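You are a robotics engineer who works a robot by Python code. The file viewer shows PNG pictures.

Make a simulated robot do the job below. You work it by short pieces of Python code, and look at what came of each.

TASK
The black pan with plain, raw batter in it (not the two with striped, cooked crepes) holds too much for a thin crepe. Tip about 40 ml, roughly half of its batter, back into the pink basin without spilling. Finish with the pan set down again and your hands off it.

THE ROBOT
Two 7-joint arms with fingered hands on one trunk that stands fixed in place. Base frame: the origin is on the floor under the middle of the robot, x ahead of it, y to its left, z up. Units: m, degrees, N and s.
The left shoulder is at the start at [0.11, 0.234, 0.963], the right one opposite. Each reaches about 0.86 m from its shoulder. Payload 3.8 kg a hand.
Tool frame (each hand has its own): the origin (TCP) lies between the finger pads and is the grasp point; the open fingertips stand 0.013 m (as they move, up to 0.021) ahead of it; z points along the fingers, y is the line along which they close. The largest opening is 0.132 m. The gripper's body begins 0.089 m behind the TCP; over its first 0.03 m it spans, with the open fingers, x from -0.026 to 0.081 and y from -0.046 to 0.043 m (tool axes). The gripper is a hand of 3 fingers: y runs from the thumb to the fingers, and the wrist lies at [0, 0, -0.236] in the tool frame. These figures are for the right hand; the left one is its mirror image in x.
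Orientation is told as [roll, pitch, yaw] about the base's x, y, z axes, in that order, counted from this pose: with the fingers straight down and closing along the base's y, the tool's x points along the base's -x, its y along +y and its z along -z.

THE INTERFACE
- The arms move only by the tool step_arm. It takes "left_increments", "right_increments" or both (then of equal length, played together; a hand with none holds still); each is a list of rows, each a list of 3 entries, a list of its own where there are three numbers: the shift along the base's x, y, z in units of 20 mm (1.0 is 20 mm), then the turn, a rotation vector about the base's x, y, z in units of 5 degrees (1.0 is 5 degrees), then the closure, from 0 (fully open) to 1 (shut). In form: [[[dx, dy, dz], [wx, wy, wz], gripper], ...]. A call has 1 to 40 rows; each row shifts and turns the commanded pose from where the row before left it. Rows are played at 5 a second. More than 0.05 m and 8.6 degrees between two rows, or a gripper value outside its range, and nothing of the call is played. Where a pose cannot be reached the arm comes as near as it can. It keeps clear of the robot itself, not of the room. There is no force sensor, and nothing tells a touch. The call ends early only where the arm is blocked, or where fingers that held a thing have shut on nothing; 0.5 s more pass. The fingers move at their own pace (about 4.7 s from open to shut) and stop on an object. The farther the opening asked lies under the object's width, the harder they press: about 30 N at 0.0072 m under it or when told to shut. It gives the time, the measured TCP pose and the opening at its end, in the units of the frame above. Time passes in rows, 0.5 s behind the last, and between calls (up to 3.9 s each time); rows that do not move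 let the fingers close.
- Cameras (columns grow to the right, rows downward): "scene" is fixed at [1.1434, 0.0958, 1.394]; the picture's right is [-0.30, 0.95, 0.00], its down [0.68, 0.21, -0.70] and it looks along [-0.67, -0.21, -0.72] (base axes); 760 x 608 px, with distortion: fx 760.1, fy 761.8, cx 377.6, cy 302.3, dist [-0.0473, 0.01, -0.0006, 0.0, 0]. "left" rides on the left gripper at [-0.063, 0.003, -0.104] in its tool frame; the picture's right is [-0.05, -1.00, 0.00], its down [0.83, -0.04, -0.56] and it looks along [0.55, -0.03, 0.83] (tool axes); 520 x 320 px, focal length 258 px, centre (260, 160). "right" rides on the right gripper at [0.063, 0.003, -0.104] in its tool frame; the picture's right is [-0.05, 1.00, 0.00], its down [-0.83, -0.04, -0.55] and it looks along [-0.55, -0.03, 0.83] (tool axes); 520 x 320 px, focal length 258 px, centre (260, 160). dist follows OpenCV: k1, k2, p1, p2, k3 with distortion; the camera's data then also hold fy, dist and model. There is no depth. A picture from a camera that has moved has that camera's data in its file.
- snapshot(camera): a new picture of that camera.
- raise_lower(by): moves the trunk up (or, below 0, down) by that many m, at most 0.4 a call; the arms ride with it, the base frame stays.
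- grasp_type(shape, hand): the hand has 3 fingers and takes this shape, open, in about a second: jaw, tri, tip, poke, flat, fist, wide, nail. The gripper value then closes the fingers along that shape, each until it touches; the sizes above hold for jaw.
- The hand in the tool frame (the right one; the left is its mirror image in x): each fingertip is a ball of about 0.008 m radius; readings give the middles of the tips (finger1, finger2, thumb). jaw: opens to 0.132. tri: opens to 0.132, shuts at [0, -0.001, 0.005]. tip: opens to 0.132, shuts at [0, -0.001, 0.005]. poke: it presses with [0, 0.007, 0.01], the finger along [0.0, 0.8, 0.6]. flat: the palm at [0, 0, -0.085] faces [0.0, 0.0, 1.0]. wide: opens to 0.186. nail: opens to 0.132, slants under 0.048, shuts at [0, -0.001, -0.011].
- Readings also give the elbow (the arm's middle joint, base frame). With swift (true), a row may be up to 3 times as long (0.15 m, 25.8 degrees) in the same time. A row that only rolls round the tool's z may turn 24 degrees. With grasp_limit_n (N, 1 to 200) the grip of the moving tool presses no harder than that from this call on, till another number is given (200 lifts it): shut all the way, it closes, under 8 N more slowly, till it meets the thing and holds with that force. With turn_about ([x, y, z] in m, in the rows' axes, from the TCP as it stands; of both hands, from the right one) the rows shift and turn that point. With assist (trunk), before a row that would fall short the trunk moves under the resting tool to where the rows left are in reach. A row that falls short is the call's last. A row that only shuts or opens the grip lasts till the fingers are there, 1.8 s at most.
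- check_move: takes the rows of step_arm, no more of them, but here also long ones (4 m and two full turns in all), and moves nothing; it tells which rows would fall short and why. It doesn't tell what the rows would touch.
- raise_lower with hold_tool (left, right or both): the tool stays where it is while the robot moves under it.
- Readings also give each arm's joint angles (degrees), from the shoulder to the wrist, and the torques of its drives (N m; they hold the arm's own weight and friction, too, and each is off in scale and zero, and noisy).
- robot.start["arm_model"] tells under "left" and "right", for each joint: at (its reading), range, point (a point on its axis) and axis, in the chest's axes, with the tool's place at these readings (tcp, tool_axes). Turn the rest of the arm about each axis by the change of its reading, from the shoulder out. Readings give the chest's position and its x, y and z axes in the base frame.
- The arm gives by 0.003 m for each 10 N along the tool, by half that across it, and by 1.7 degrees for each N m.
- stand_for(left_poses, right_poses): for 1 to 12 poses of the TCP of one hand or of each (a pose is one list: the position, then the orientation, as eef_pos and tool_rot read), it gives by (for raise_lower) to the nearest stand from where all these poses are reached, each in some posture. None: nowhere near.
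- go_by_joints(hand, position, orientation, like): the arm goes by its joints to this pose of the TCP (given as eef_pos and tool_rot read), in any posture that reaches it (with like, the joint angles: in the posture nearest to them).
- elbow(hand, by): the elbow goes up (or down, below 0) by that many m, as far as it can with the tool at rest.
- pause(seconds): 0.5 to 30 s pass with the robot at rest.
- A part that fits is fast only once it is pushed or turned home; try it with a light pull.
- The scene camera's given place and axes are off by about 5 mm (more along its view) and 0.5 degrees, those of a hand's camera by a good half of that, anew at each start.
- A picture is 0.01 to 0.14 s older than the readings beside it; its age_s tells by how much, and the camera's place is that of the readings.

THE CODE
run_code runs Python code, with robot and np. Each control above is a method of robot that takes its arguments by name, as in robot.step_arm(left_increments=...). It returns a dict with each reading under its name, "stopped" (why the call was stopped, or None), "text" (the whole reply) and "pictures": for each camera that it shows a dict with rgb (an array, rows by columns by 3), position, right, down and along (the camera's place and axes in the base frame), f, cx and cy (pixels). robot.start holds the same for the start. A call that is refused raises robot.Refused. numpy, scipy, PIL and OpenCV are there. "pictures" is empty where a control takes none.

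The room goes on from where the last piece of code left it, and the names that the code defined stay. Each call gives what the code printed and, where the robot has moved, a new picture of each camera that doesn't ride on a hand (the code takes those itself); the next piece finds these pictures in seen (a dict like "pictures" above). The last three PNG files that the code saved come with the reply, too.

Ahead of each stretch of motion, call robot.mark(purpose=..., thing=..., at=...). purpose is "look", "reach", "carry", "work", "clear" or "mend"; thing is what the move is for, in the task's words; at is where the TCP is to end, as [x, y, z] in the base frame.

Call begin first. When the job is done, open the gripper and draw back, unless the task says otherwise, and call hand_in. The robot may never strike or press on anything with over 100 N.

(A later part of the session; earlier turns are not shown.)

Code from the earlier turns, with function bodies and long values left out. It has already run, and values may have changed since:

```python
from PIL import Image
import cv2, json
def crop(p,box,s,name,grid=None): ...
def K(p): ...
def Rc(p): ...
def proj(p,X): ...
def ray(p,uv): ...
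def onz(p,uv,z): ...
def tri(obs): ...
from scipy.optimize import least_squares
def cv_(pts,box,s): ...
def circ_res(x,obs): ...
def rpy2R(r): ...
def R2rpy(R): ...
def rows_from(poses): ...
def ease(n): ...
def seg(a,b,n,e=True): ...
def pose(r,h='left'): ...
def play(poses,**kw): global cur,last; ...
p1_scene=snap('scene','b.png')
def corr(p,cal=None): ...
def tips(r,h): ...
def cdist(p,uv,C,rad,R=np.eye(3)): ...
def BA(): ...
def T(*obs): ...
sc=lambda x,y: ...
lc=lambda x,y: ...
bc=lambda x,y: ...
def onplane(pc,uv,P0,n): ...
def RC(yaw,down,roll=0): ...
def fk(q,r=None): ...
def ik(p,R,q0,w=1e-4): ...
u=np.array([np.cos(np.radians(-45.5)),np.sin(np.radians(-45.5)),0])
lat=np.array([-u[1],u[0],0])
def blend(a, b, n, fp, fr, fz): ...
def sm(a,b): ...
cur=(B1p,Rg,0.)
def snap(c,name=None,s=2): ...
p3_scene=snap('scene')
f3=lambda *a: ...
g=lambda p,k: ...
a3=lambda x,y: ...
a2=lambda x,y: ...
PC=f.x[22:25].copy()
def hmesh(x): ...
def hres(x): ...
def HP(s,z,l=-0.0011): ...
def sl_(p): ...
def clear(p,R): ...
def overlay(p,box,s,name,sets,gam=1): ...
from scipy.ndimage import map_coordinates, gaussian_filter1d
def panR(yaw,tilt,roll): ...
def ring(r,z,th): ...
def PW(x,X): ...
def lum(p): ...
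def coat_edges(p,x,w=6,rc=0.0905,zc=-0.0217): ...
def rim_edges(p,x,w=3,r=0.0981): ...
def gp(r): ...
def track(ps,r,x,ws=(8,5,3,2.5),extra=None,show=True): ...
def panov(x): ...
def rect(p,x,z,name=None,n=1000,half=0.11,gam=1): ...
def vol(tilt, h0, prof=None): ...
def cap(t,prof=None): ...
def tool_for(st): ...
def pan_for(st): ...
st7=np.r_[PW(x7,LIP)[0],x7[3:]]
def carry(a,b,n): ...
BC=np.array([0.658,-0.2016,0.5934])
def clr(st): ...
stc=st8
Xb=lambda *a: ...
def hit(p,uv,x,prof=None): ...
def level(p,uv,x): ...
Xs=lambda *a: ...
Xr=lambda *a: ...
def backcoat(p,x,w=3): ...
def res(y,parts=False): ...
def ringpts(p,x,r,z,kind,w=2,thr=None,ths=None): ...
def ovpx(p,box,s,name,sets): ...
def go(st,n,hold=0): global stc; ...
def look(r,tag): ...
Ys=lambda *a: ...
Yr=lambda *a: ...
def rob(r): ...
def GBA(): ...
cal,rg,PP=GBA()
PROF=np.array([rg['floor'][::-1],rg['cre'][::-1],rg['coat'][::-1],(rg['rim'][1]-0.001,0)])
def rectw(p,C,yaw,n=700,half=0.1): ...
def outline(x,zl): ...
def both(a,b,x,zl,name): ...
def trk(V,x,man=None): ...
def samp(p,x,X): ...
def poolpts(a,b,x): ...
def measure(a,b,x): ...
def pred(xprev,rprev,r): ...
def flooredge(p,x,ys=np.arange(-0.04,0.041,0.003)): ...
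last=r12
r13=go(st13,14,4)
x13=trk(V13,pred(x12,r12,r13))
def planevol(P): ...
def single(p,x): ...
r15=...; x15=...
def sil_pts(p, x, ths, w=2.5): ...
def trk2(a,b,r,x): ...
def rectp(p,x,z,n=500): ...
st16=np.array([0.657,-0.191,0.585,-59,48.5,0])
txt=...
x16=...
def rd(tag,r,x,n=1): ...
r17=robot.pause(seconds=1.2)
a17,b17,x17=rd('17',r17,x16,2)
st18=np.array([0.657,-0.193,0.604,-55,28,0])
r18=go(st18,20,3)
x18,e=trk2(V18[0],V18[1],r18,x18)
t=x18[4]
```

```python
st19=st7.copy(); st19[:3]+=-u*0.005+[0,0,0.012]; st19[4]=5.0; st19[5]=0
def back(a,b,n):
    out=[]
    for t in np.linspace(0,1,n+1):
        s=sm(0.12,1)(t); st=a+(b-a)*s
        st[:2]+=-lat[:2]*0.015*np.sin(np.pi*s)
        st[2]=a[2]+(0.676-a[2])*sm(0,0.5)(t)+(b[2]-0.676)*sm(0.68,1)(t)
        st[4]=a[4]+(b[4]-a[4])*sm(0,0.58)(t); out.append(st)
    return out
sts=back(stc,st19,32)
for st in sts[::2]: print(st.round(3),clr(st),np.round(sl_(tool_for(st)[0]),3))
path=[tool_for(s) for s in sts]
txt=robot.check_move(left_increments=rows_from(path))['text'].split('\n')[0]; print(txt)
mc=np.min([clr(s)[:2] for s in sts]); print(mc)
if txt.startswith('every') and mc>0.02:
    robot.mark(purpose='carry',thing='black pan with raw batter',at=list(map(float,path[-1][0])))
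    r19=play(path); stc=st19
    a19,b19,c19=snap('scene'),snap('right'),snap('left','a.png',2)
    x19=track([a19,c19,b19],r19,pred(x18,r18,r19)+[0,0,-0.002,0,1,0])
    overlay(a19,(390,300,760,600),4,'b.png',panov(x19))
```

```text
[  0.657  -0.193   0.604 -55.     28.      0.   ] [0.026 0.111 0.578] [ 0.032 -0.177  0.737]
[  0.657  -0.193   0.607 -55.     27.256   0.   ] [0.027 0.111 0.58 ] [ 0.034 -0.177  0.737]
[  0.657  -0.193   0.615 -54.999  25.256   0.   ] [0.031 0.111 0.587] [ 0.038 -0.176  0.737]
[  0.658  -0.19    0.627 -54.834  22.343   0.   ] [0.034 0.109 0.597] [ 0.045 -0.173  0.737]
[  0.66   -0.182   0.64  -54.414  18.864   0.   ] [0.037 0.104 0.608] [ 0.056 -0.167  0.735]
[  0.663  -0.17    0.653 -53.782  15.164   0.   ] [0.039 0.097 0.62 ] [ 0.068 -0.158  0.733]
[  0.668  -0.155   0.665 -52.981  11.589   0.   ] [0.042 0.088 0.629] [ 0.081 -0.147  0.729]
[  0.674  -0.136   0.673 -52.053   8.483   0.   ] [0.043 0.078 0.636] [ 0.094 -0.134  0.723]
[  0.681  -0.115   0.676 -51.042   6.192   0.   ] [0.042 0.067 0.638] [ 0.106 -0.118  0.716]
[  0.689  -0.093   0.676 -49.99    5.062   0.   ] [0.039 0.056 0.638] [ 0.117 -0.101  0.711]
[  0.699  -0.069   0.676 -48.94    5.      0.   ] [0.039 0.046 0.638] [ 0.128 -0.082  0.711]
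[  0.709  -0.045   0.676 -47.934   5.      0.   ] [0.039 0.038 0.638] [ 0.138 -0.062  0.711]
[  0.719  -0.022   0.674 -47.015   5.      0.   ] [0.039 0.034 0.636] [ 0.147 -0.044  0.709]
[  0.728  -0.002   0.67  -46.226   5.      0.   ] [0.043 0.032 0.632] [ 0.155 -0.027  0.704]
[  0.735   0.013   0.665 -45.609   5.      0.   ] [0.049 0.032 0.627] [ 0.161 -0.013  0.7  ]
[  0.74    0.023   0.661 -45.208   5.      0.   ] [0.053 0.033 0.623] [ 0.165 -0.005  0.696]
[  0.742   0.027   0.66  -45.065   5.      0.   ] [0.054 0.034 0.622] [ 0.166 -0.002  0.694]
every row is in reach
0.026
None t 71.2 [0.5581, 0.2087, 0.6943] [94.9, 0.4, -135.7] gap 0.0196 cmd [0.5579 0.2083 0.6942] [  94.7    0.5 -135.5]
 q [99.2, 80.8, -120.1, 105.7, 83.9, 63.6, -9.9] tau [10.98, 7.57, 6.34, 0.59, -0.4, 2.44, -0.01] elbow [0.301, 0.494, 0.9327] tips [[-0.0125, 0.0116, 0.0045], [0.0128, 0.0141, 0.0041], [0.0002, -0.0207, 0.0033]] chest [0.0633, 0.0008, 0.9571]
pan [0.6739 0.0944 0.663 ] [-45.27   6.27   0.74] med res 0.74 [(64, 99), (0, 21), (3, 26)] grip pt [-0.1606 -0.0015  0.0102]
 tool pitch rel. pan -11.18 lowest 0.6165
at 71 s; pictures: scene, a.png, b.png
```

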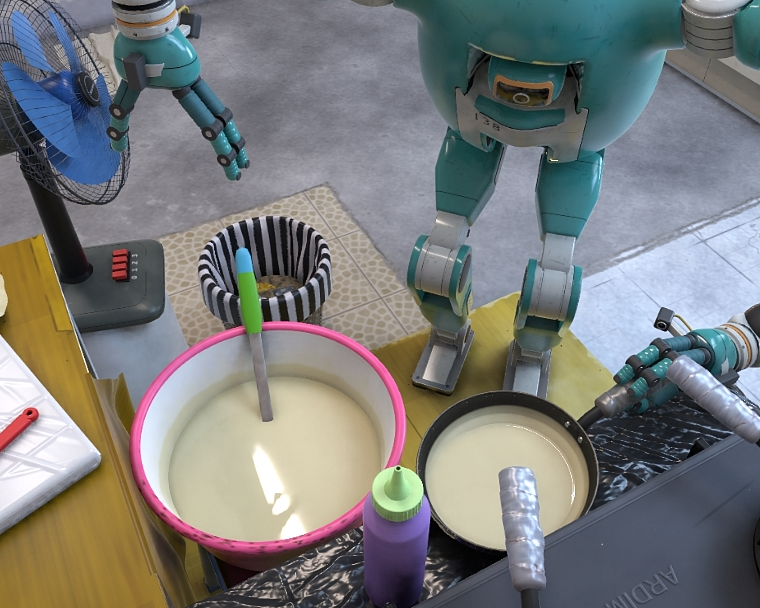

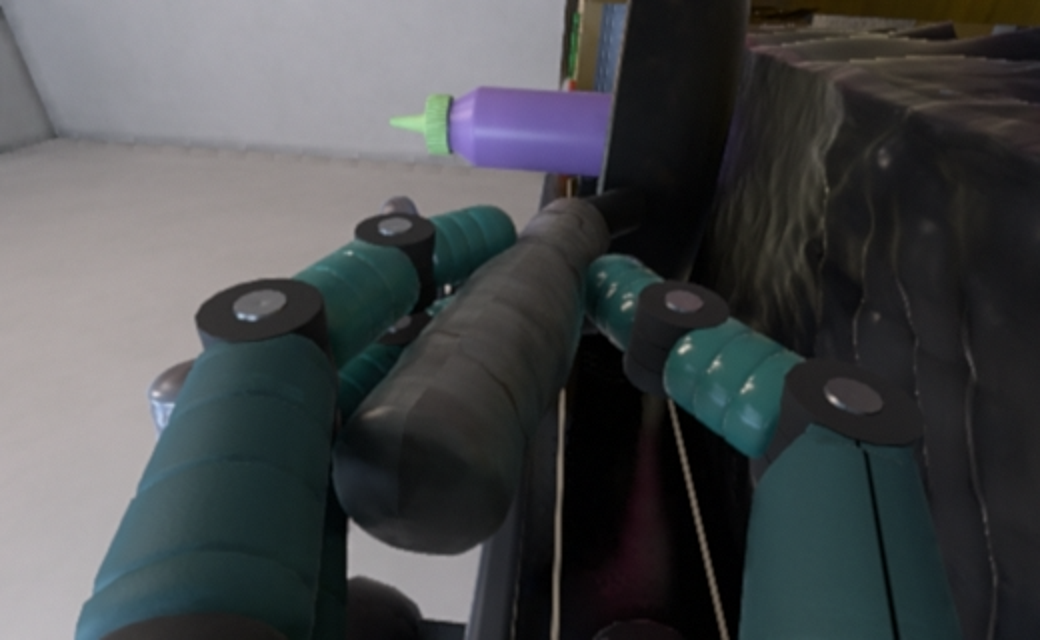

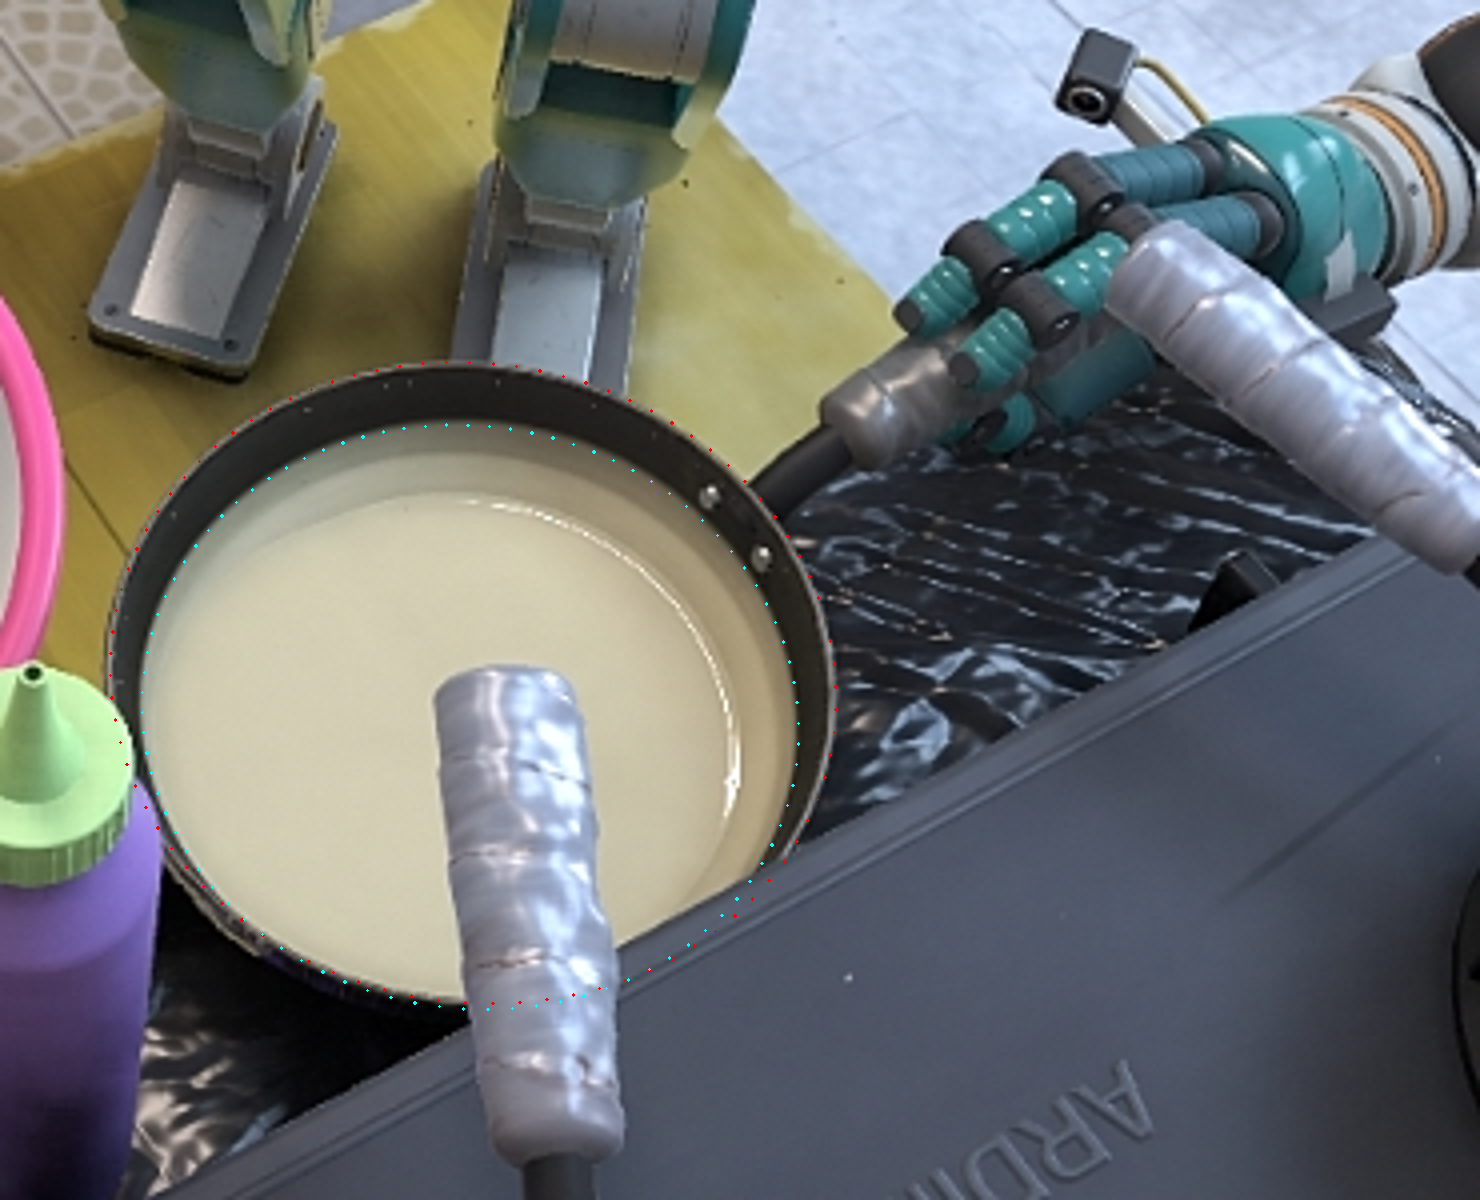

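```python
Gd=HP(0.1635,0.6525,-0.0012)
D1=(HP(0.165,0.683,-0.0012),RC(-45.5,0.5),1.0); D2=(Gd,RC(-45.5,22),1.0)
print(robot.check_move(left_increments=rows_from(seg(cur,D1,8)+seg(D1,D2,14)[1:]))['text'].split('\n')[0])
robot.mark(purpose='carry',thing='black pan with raw batter',at=list(map(float,Gd)))
r20=play(seg(cur,D1,8))
if r20['stopped'] is None:
    r21=play(seg(cur,D2,14),grasp_limit_n=10)
a21,b21,c21=snap('scene'),snap('right'),snap('left','a.png',2)
x21=track([a21,c21,b21],last,np.r_[PC,-45.5,0,0])
overlay(a21,(390,300,760,600),4,'b.png',panov(x21))
```

```text
every row is in reach
None t 73.0 [0.5598, 0.2082, 0.6834] [89.9, -0.2, -135.3] gap 0.0196 cmd [0.559  0.2078 0.683 ] [  89.5    0.  -135.5]
 q [100.5, 81.9, -120.5, 107.5, 85.8, 57.9, -10.6] tau [10.8, 7.73, 5.83, 0.93, -0.21, 1.74, -0.05] elbow [0.2971, 0.5018, 0.9392] tips [[-0.0118, 0.0112, 0.0041], [0.0124, 0.0133, 0.0045], [0.0002, -0.0207, 0.0033]] chest [0.0631, 0.0007, 0.9571]
None t 76.1 [0.5601, 0.2072, 0.6544] [68.5, 0.1, -135.5] gap 0.0202 cmd [0.56   0.2067 0.6525] [  68.     0.  -135.5]
 q [110.8, 86.7, -123.0, 114.1, 97.0, 30.8, -17.0] tau [8.08, 4.82, 3.5, 0.24, 0.06, -0.02, -0.07] elbow [0.2881, 0.5046, 0.9747] tips [[-0.0118, 0.0112, 0.0041], [0.0124, 0.0133, 0.0045], [0.0003, -0.0236, 0.0038]] chest [0.0626, -0.0003, 0.9591]
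pan [0.6764 0.0936 0.6399] [-44.96   0.09   0.09] med res 0.53 [(62, 84), (31, 29), (4, 28)] grip pt [-0.1609 -0.0015  0.0075]
 tool pitch rel. pan 21.41 lowest 0.6016
at 76 s; pictures: scene, a.png, b.png
```

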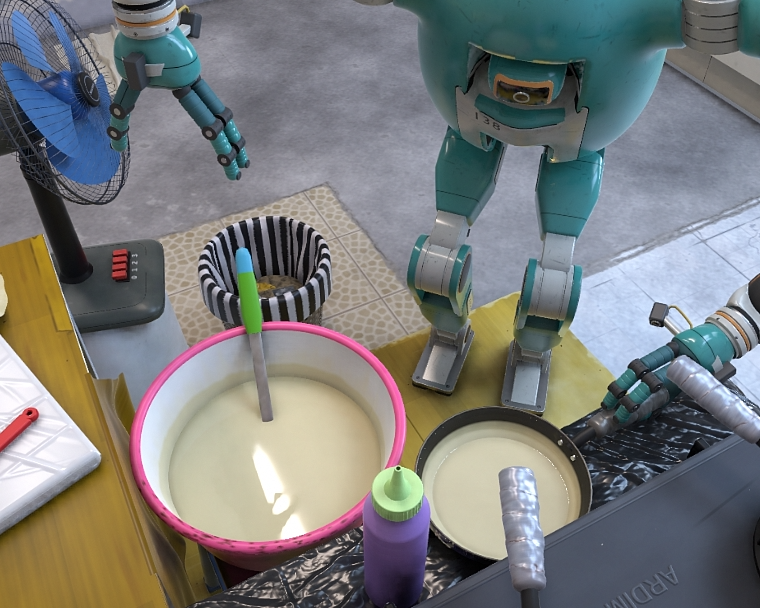

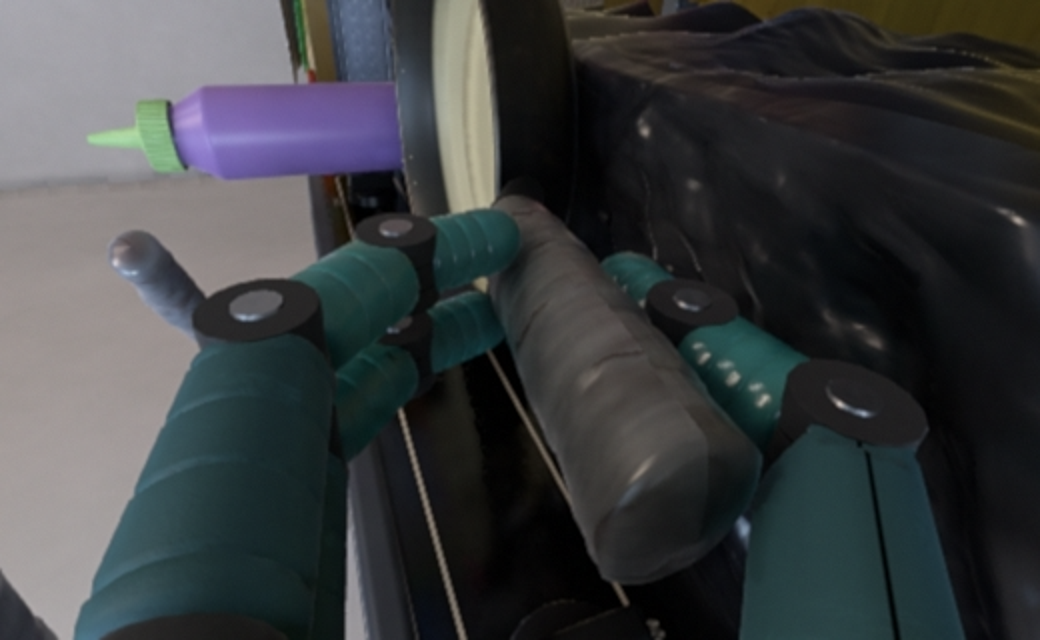

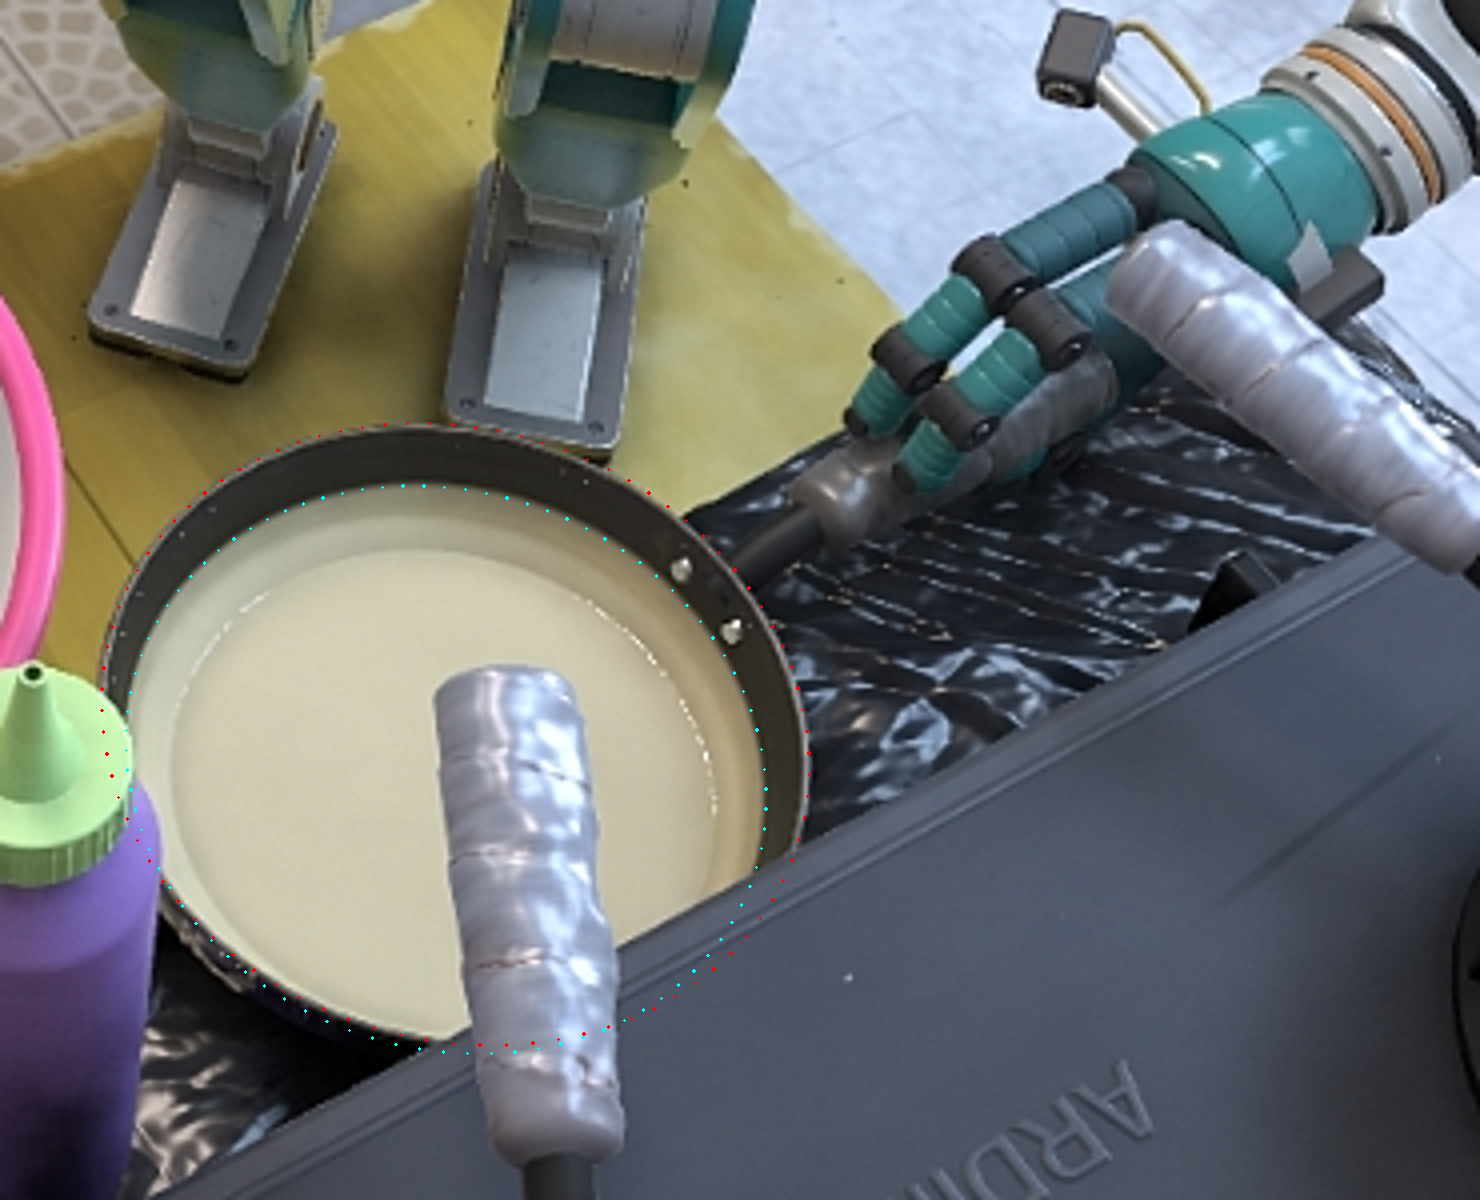

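```python
from scipy.interpolate import PchipInterpolator
kn=np.array([[0.1635,0.6525,-0.0012,22],[0.18,0.6535,-0.001,21],[0.21,0.6575,-0.001,18],[0.245,0.664,-0.002,15.5],[0.28,0.69,-0.01,15],[0.305,0.74,-0.025,17],[0.315,0.79,-0.035,20]])
d=np.r_[0,np.cumsum(np.linalg.norm(np.diff(kn[:,:3],axis=0),axis=1))]; sp=PchipInterpolator(d/d[-1],kn)
path=[cur,(cur[0],cur[1],0.66),(cur[0],cur[1],0.66)]
for t in ease(24)[1:]:
    s,z,l,pt=sp(t); path.append((HP(s,z,l),RC(-45.5,pt),0.66*(1-float(np.clip((z-0.675)/0.10,0,1)))))
print([(float(min(clear(p,R)[0])),float(clear(p,R)[1])) for p,R,_ in path[2:16]])
txt=robot.check_move(left_increments=rows_from(path))['text'].split('\n')[0]; print(txt)
if txt.startswith('every'):
    robot.mark(purpose='clear',thing='black pan with raw batter',at=list(map(float,path[-1][0])))
    r22=play(path)
    a22,b22,c22=snap('scene','a.png'),snap('right','b.png'),snap('left','c.png')
```

```text
[(4.5, 3.6), (4.5, 3.6), (4.7, 3.5), (5.0, 3.5), (5.2, 3.5), (5.4, 3.6), (5.5, 3.9), (5.6, 4.5), (6.0, 5.3), (12.4, 6.8), (22.5, 10.5), (34.1, 18.0), (45.9, 27.9), (54.2, 38.4)]
every row is in reach
None t 82.5 [0.4299, 0.2908, 0.7911] [70.2, -0.2, -135.2] gap 0.131 cmd [0.4297 0.2911 0.79  ] [  70.     0.  -135.5]
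 q [96.9, 131.0, -102.9, 137.4, 46.2, 24.9, 28.3] tau [1.11, 7.04, 4.69, -0.36, 0.08, 0.87, 0.07] elbow [0.0643, 0.5347, 1.0732] tips [[-0.0121, 0.0745, 0.0042], [0.012, 0.0743, 0.005], [-0.0001, -0.0746, 0.0043]] chest [0.0628, -0.0003, 0.9554]
at 82 s; pictures: scene, a.png, b.png, c.png
```

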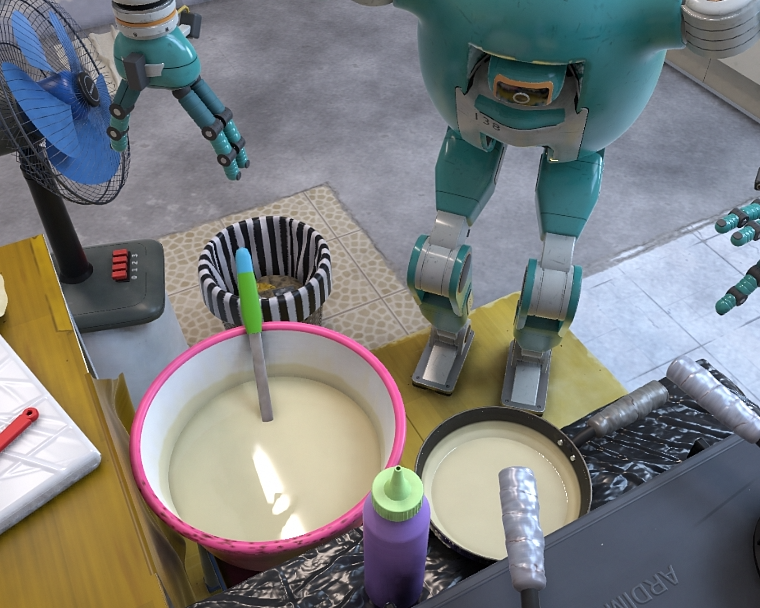

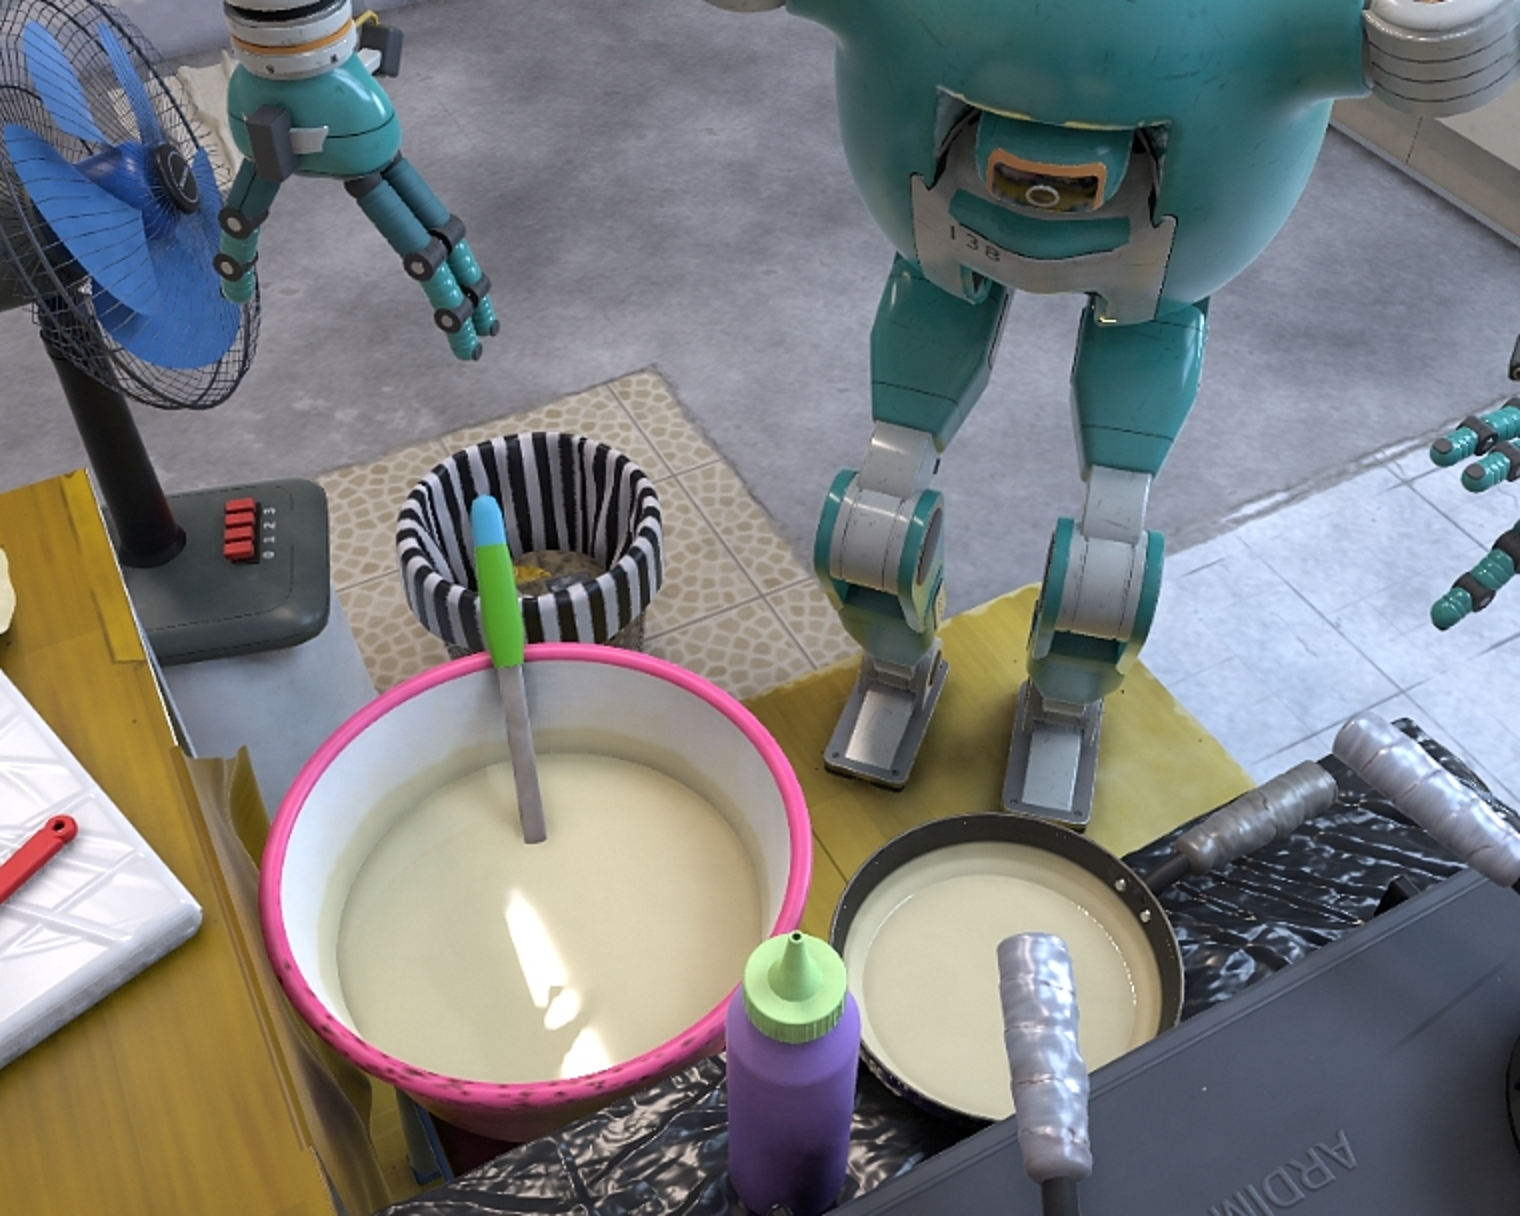

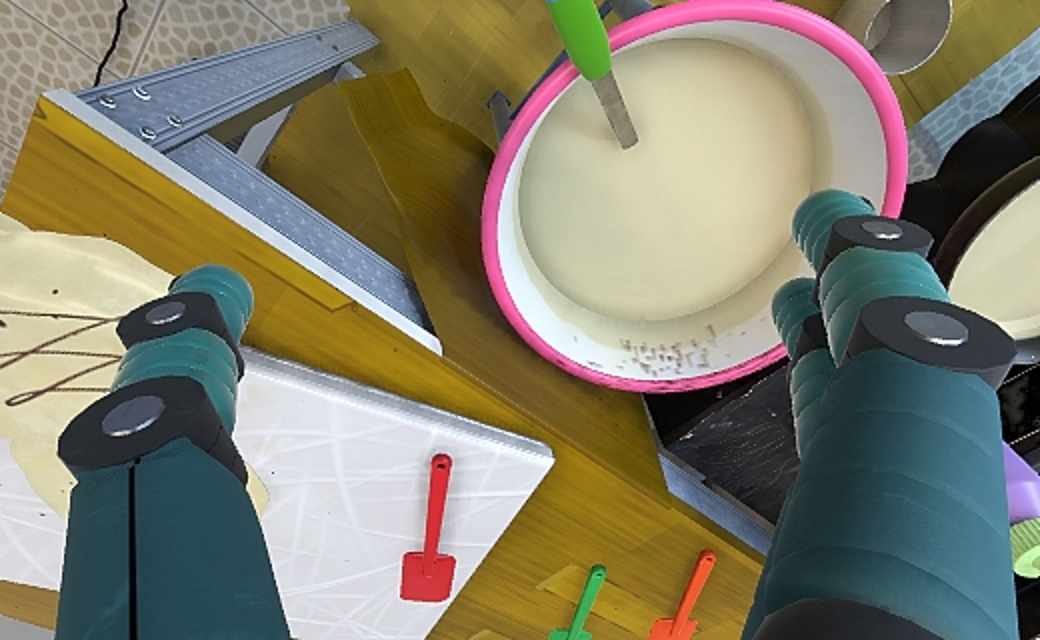

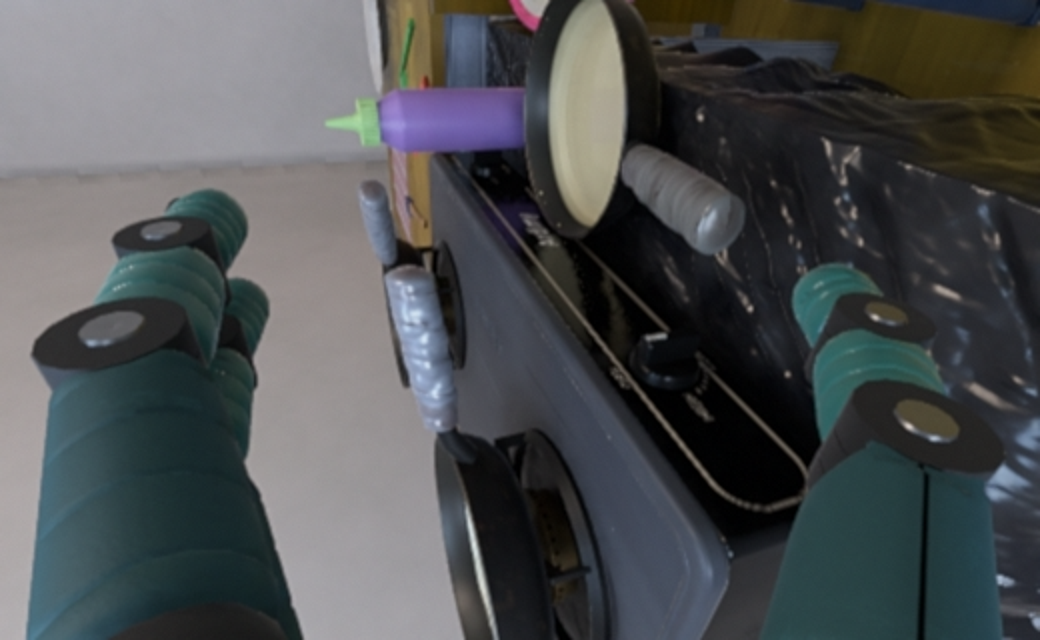

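```python
for p in (p0_scene,p1_scene,p3_scene,a22,snap('scene')):
    x=np.r_[PP['0']]; e=coat_edges(p,x,4)[0]
    ft=least_squares(lambda c:cdist(corr(p),e,np.r_[c,x[2]+rg['coat'][0]],rg['coat'][1]),x[:2],loss='soft_l1',x_scale=.001); x[:2]=ft.x
    z=np.linspace(-0.041,-0.0305,106); r=PROF[0,0]+(z-PROF[0,1])*(PROF[1,0]-PROF[0,0])/(PROF[1,1]-PROF[0,1])
    v=np.mean([samp(p,x,np.c_[r*np.cos(t),r*np.sin(t),z]).mean(1) for t in np.radians(np.arange(225,265,1.))],0); d=-gaussian_filter1d(v,4,order=1)
    print(x[:2].round(4),'pool edge z',z[np.argmax(d)].round(4))
A_=cv2.GaussianBlur(p0_scene['rgb'].astype(float),(0,0),1); B_=cv2.GaussianBlur(a22['rgb'].astype(float),(0,0),1)
Image.fromarray(np.clip(abs(A_-B_*A_.mean()/B_.mean())*4,0,255).astype(np.uint8)).resize((1140,912)).save('a.png')
```

```text
[0.6756 0.0913] pool edge z -0.034
[0.6756 0.0913] pool edge z -0.034
[0.6756 0.0913] pool edge z -0.034
[0.676  0.0933] pool edge z -0.0366
[0.676  0.0933] pool edge z -0.0366
at 82 s; pictures: a.png
```

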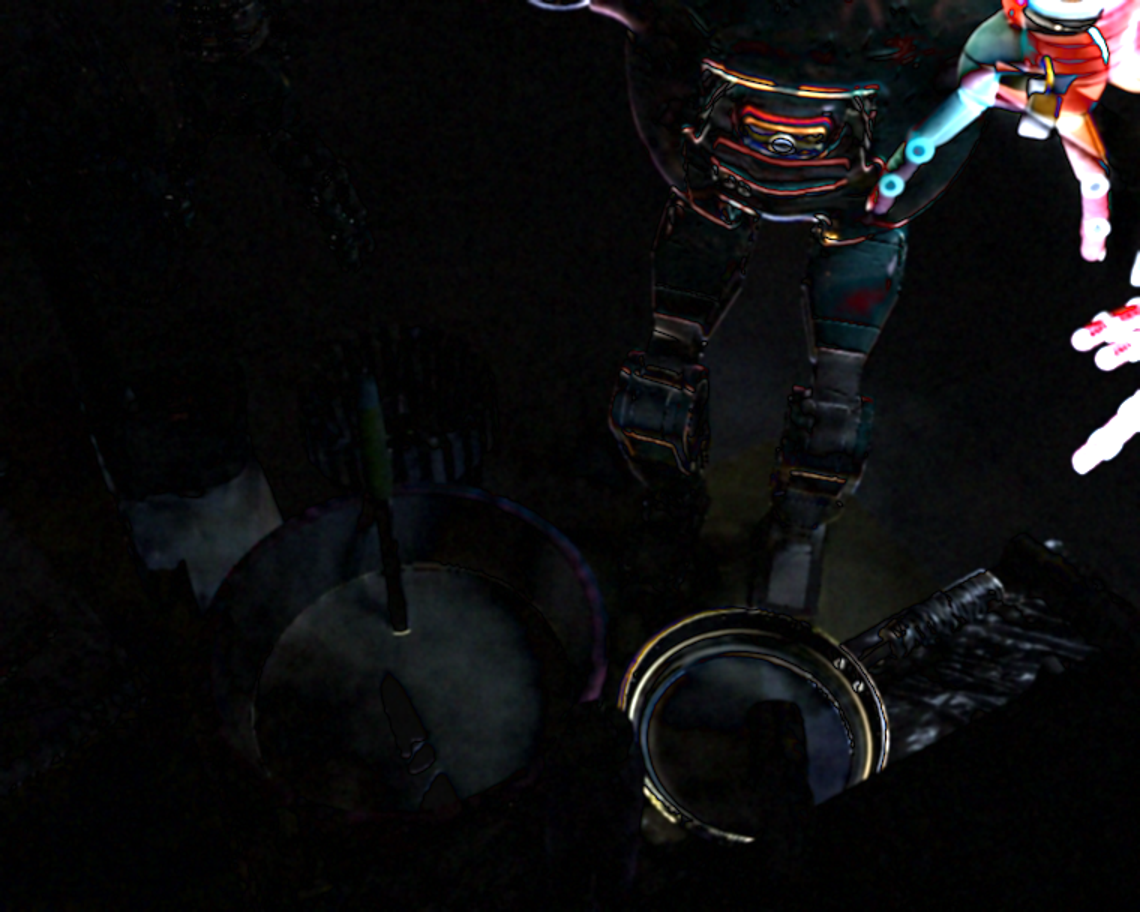

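```python
Image.fromarray(np.hstack([cv2.resize(g(p,0.7)['rgb'][500:590,410:500],None,fx=8,fy=8,interpolation=cv2.INTER_CUBIC) for p in (p0_scene,a22)])).save('a.png')
# pan level round the wall
for a0,a1 in ((150,175),(215,240),(240,265),(265,290),(315,335)):
    o=[]
    for p,c in ((p0_scene,[0.6756,0.0913]),(a22,[0.676,0.0933])):
        x=np.r_[c,PP['0'][2:]]; v=np.mean([samp(p,x,np.c_[r*np.cos(t),r*np.sin(t),z]).mean(1) for t in np.radians(np.arange(a0,a1,1.))],0); d=-gaussian_filter1d(v,4,order=1); o.append(z[np.argmax(d)])
    print(a0,a1,np.round(o,4),round((o[0]-o[1])*1000,2))
# basin level
bl_=cv_([(530,441),(640,456),(740,520),(300,512),(215,620),(178,740)],(110,230),3)
fb=least_squares(lambda y:cdist(corr(p0_scene),bl_,np.r_[BC[:2],y[0]],y[1]),[0.51,0.14]); print(fb.x)
zb,rb=fb.x; slope=(0.159-rb)/(0.5934-zb); dz=np.linspace(-0.006,0.006,241)
for pa,pb,ths in ((p0_scene,a22,np.arange(150,192,.5)),(p0_scene,a22,np.arange(222,265,.5)),(p0_right,b22,np.arange(-30,25,.5))):
    o=[]
    for p in (pa,pb):
        p=dict(pa,rgb=p['rgb']); 
        o.append(np.array([samp(p,np.r_[BC[:2],zb,0,0,0],np.c_[(rb+slope*dz)*np.cos(t),(rb+slope*dz)*np.sin(t),dz]).mean(1) for t in np.radians(ths)]))
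    da,db=[gaussian_filter1d(v,8,order=1,axis=1) for v in o]; k=np.arange(-40,41); cc=[(da[:,40:-40]*np.roll(db,-i,1)[:,40:-40]).sum() for i in k]
    h=k[np.argmax(cc)]*0.05; print('rise mm',h,'ml',round(h*np.pi*rb**2*1000,1))
```

```text
150 175 [-0.0333 -0.0358] 2.5
215 240 [-0.0341 -0.0367] 2.6
240 265 [-0.0339 -0.0365] 2.6
265 290 [-0.033  -0.0357] 2.7
315 335 [-0.0359 -0.0396] 3.7
[0.50792071 0.14068251]
rise mm 0.5 ml 31.1
rise mm 1.0 ml 62.2
rise mm 0.2 ml 12.4
at 82 s; pictures: a.png
```

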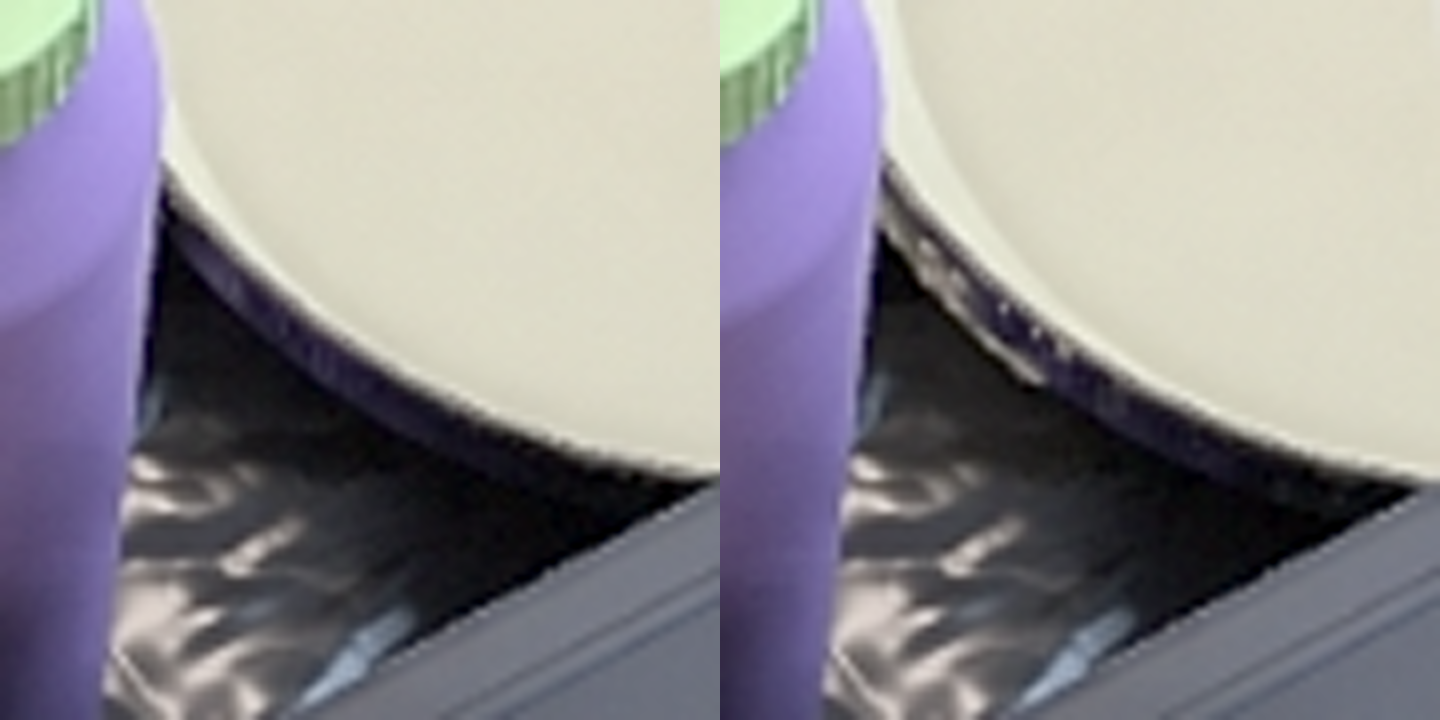

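Request:
hand_in()

```text
Handed in.
```

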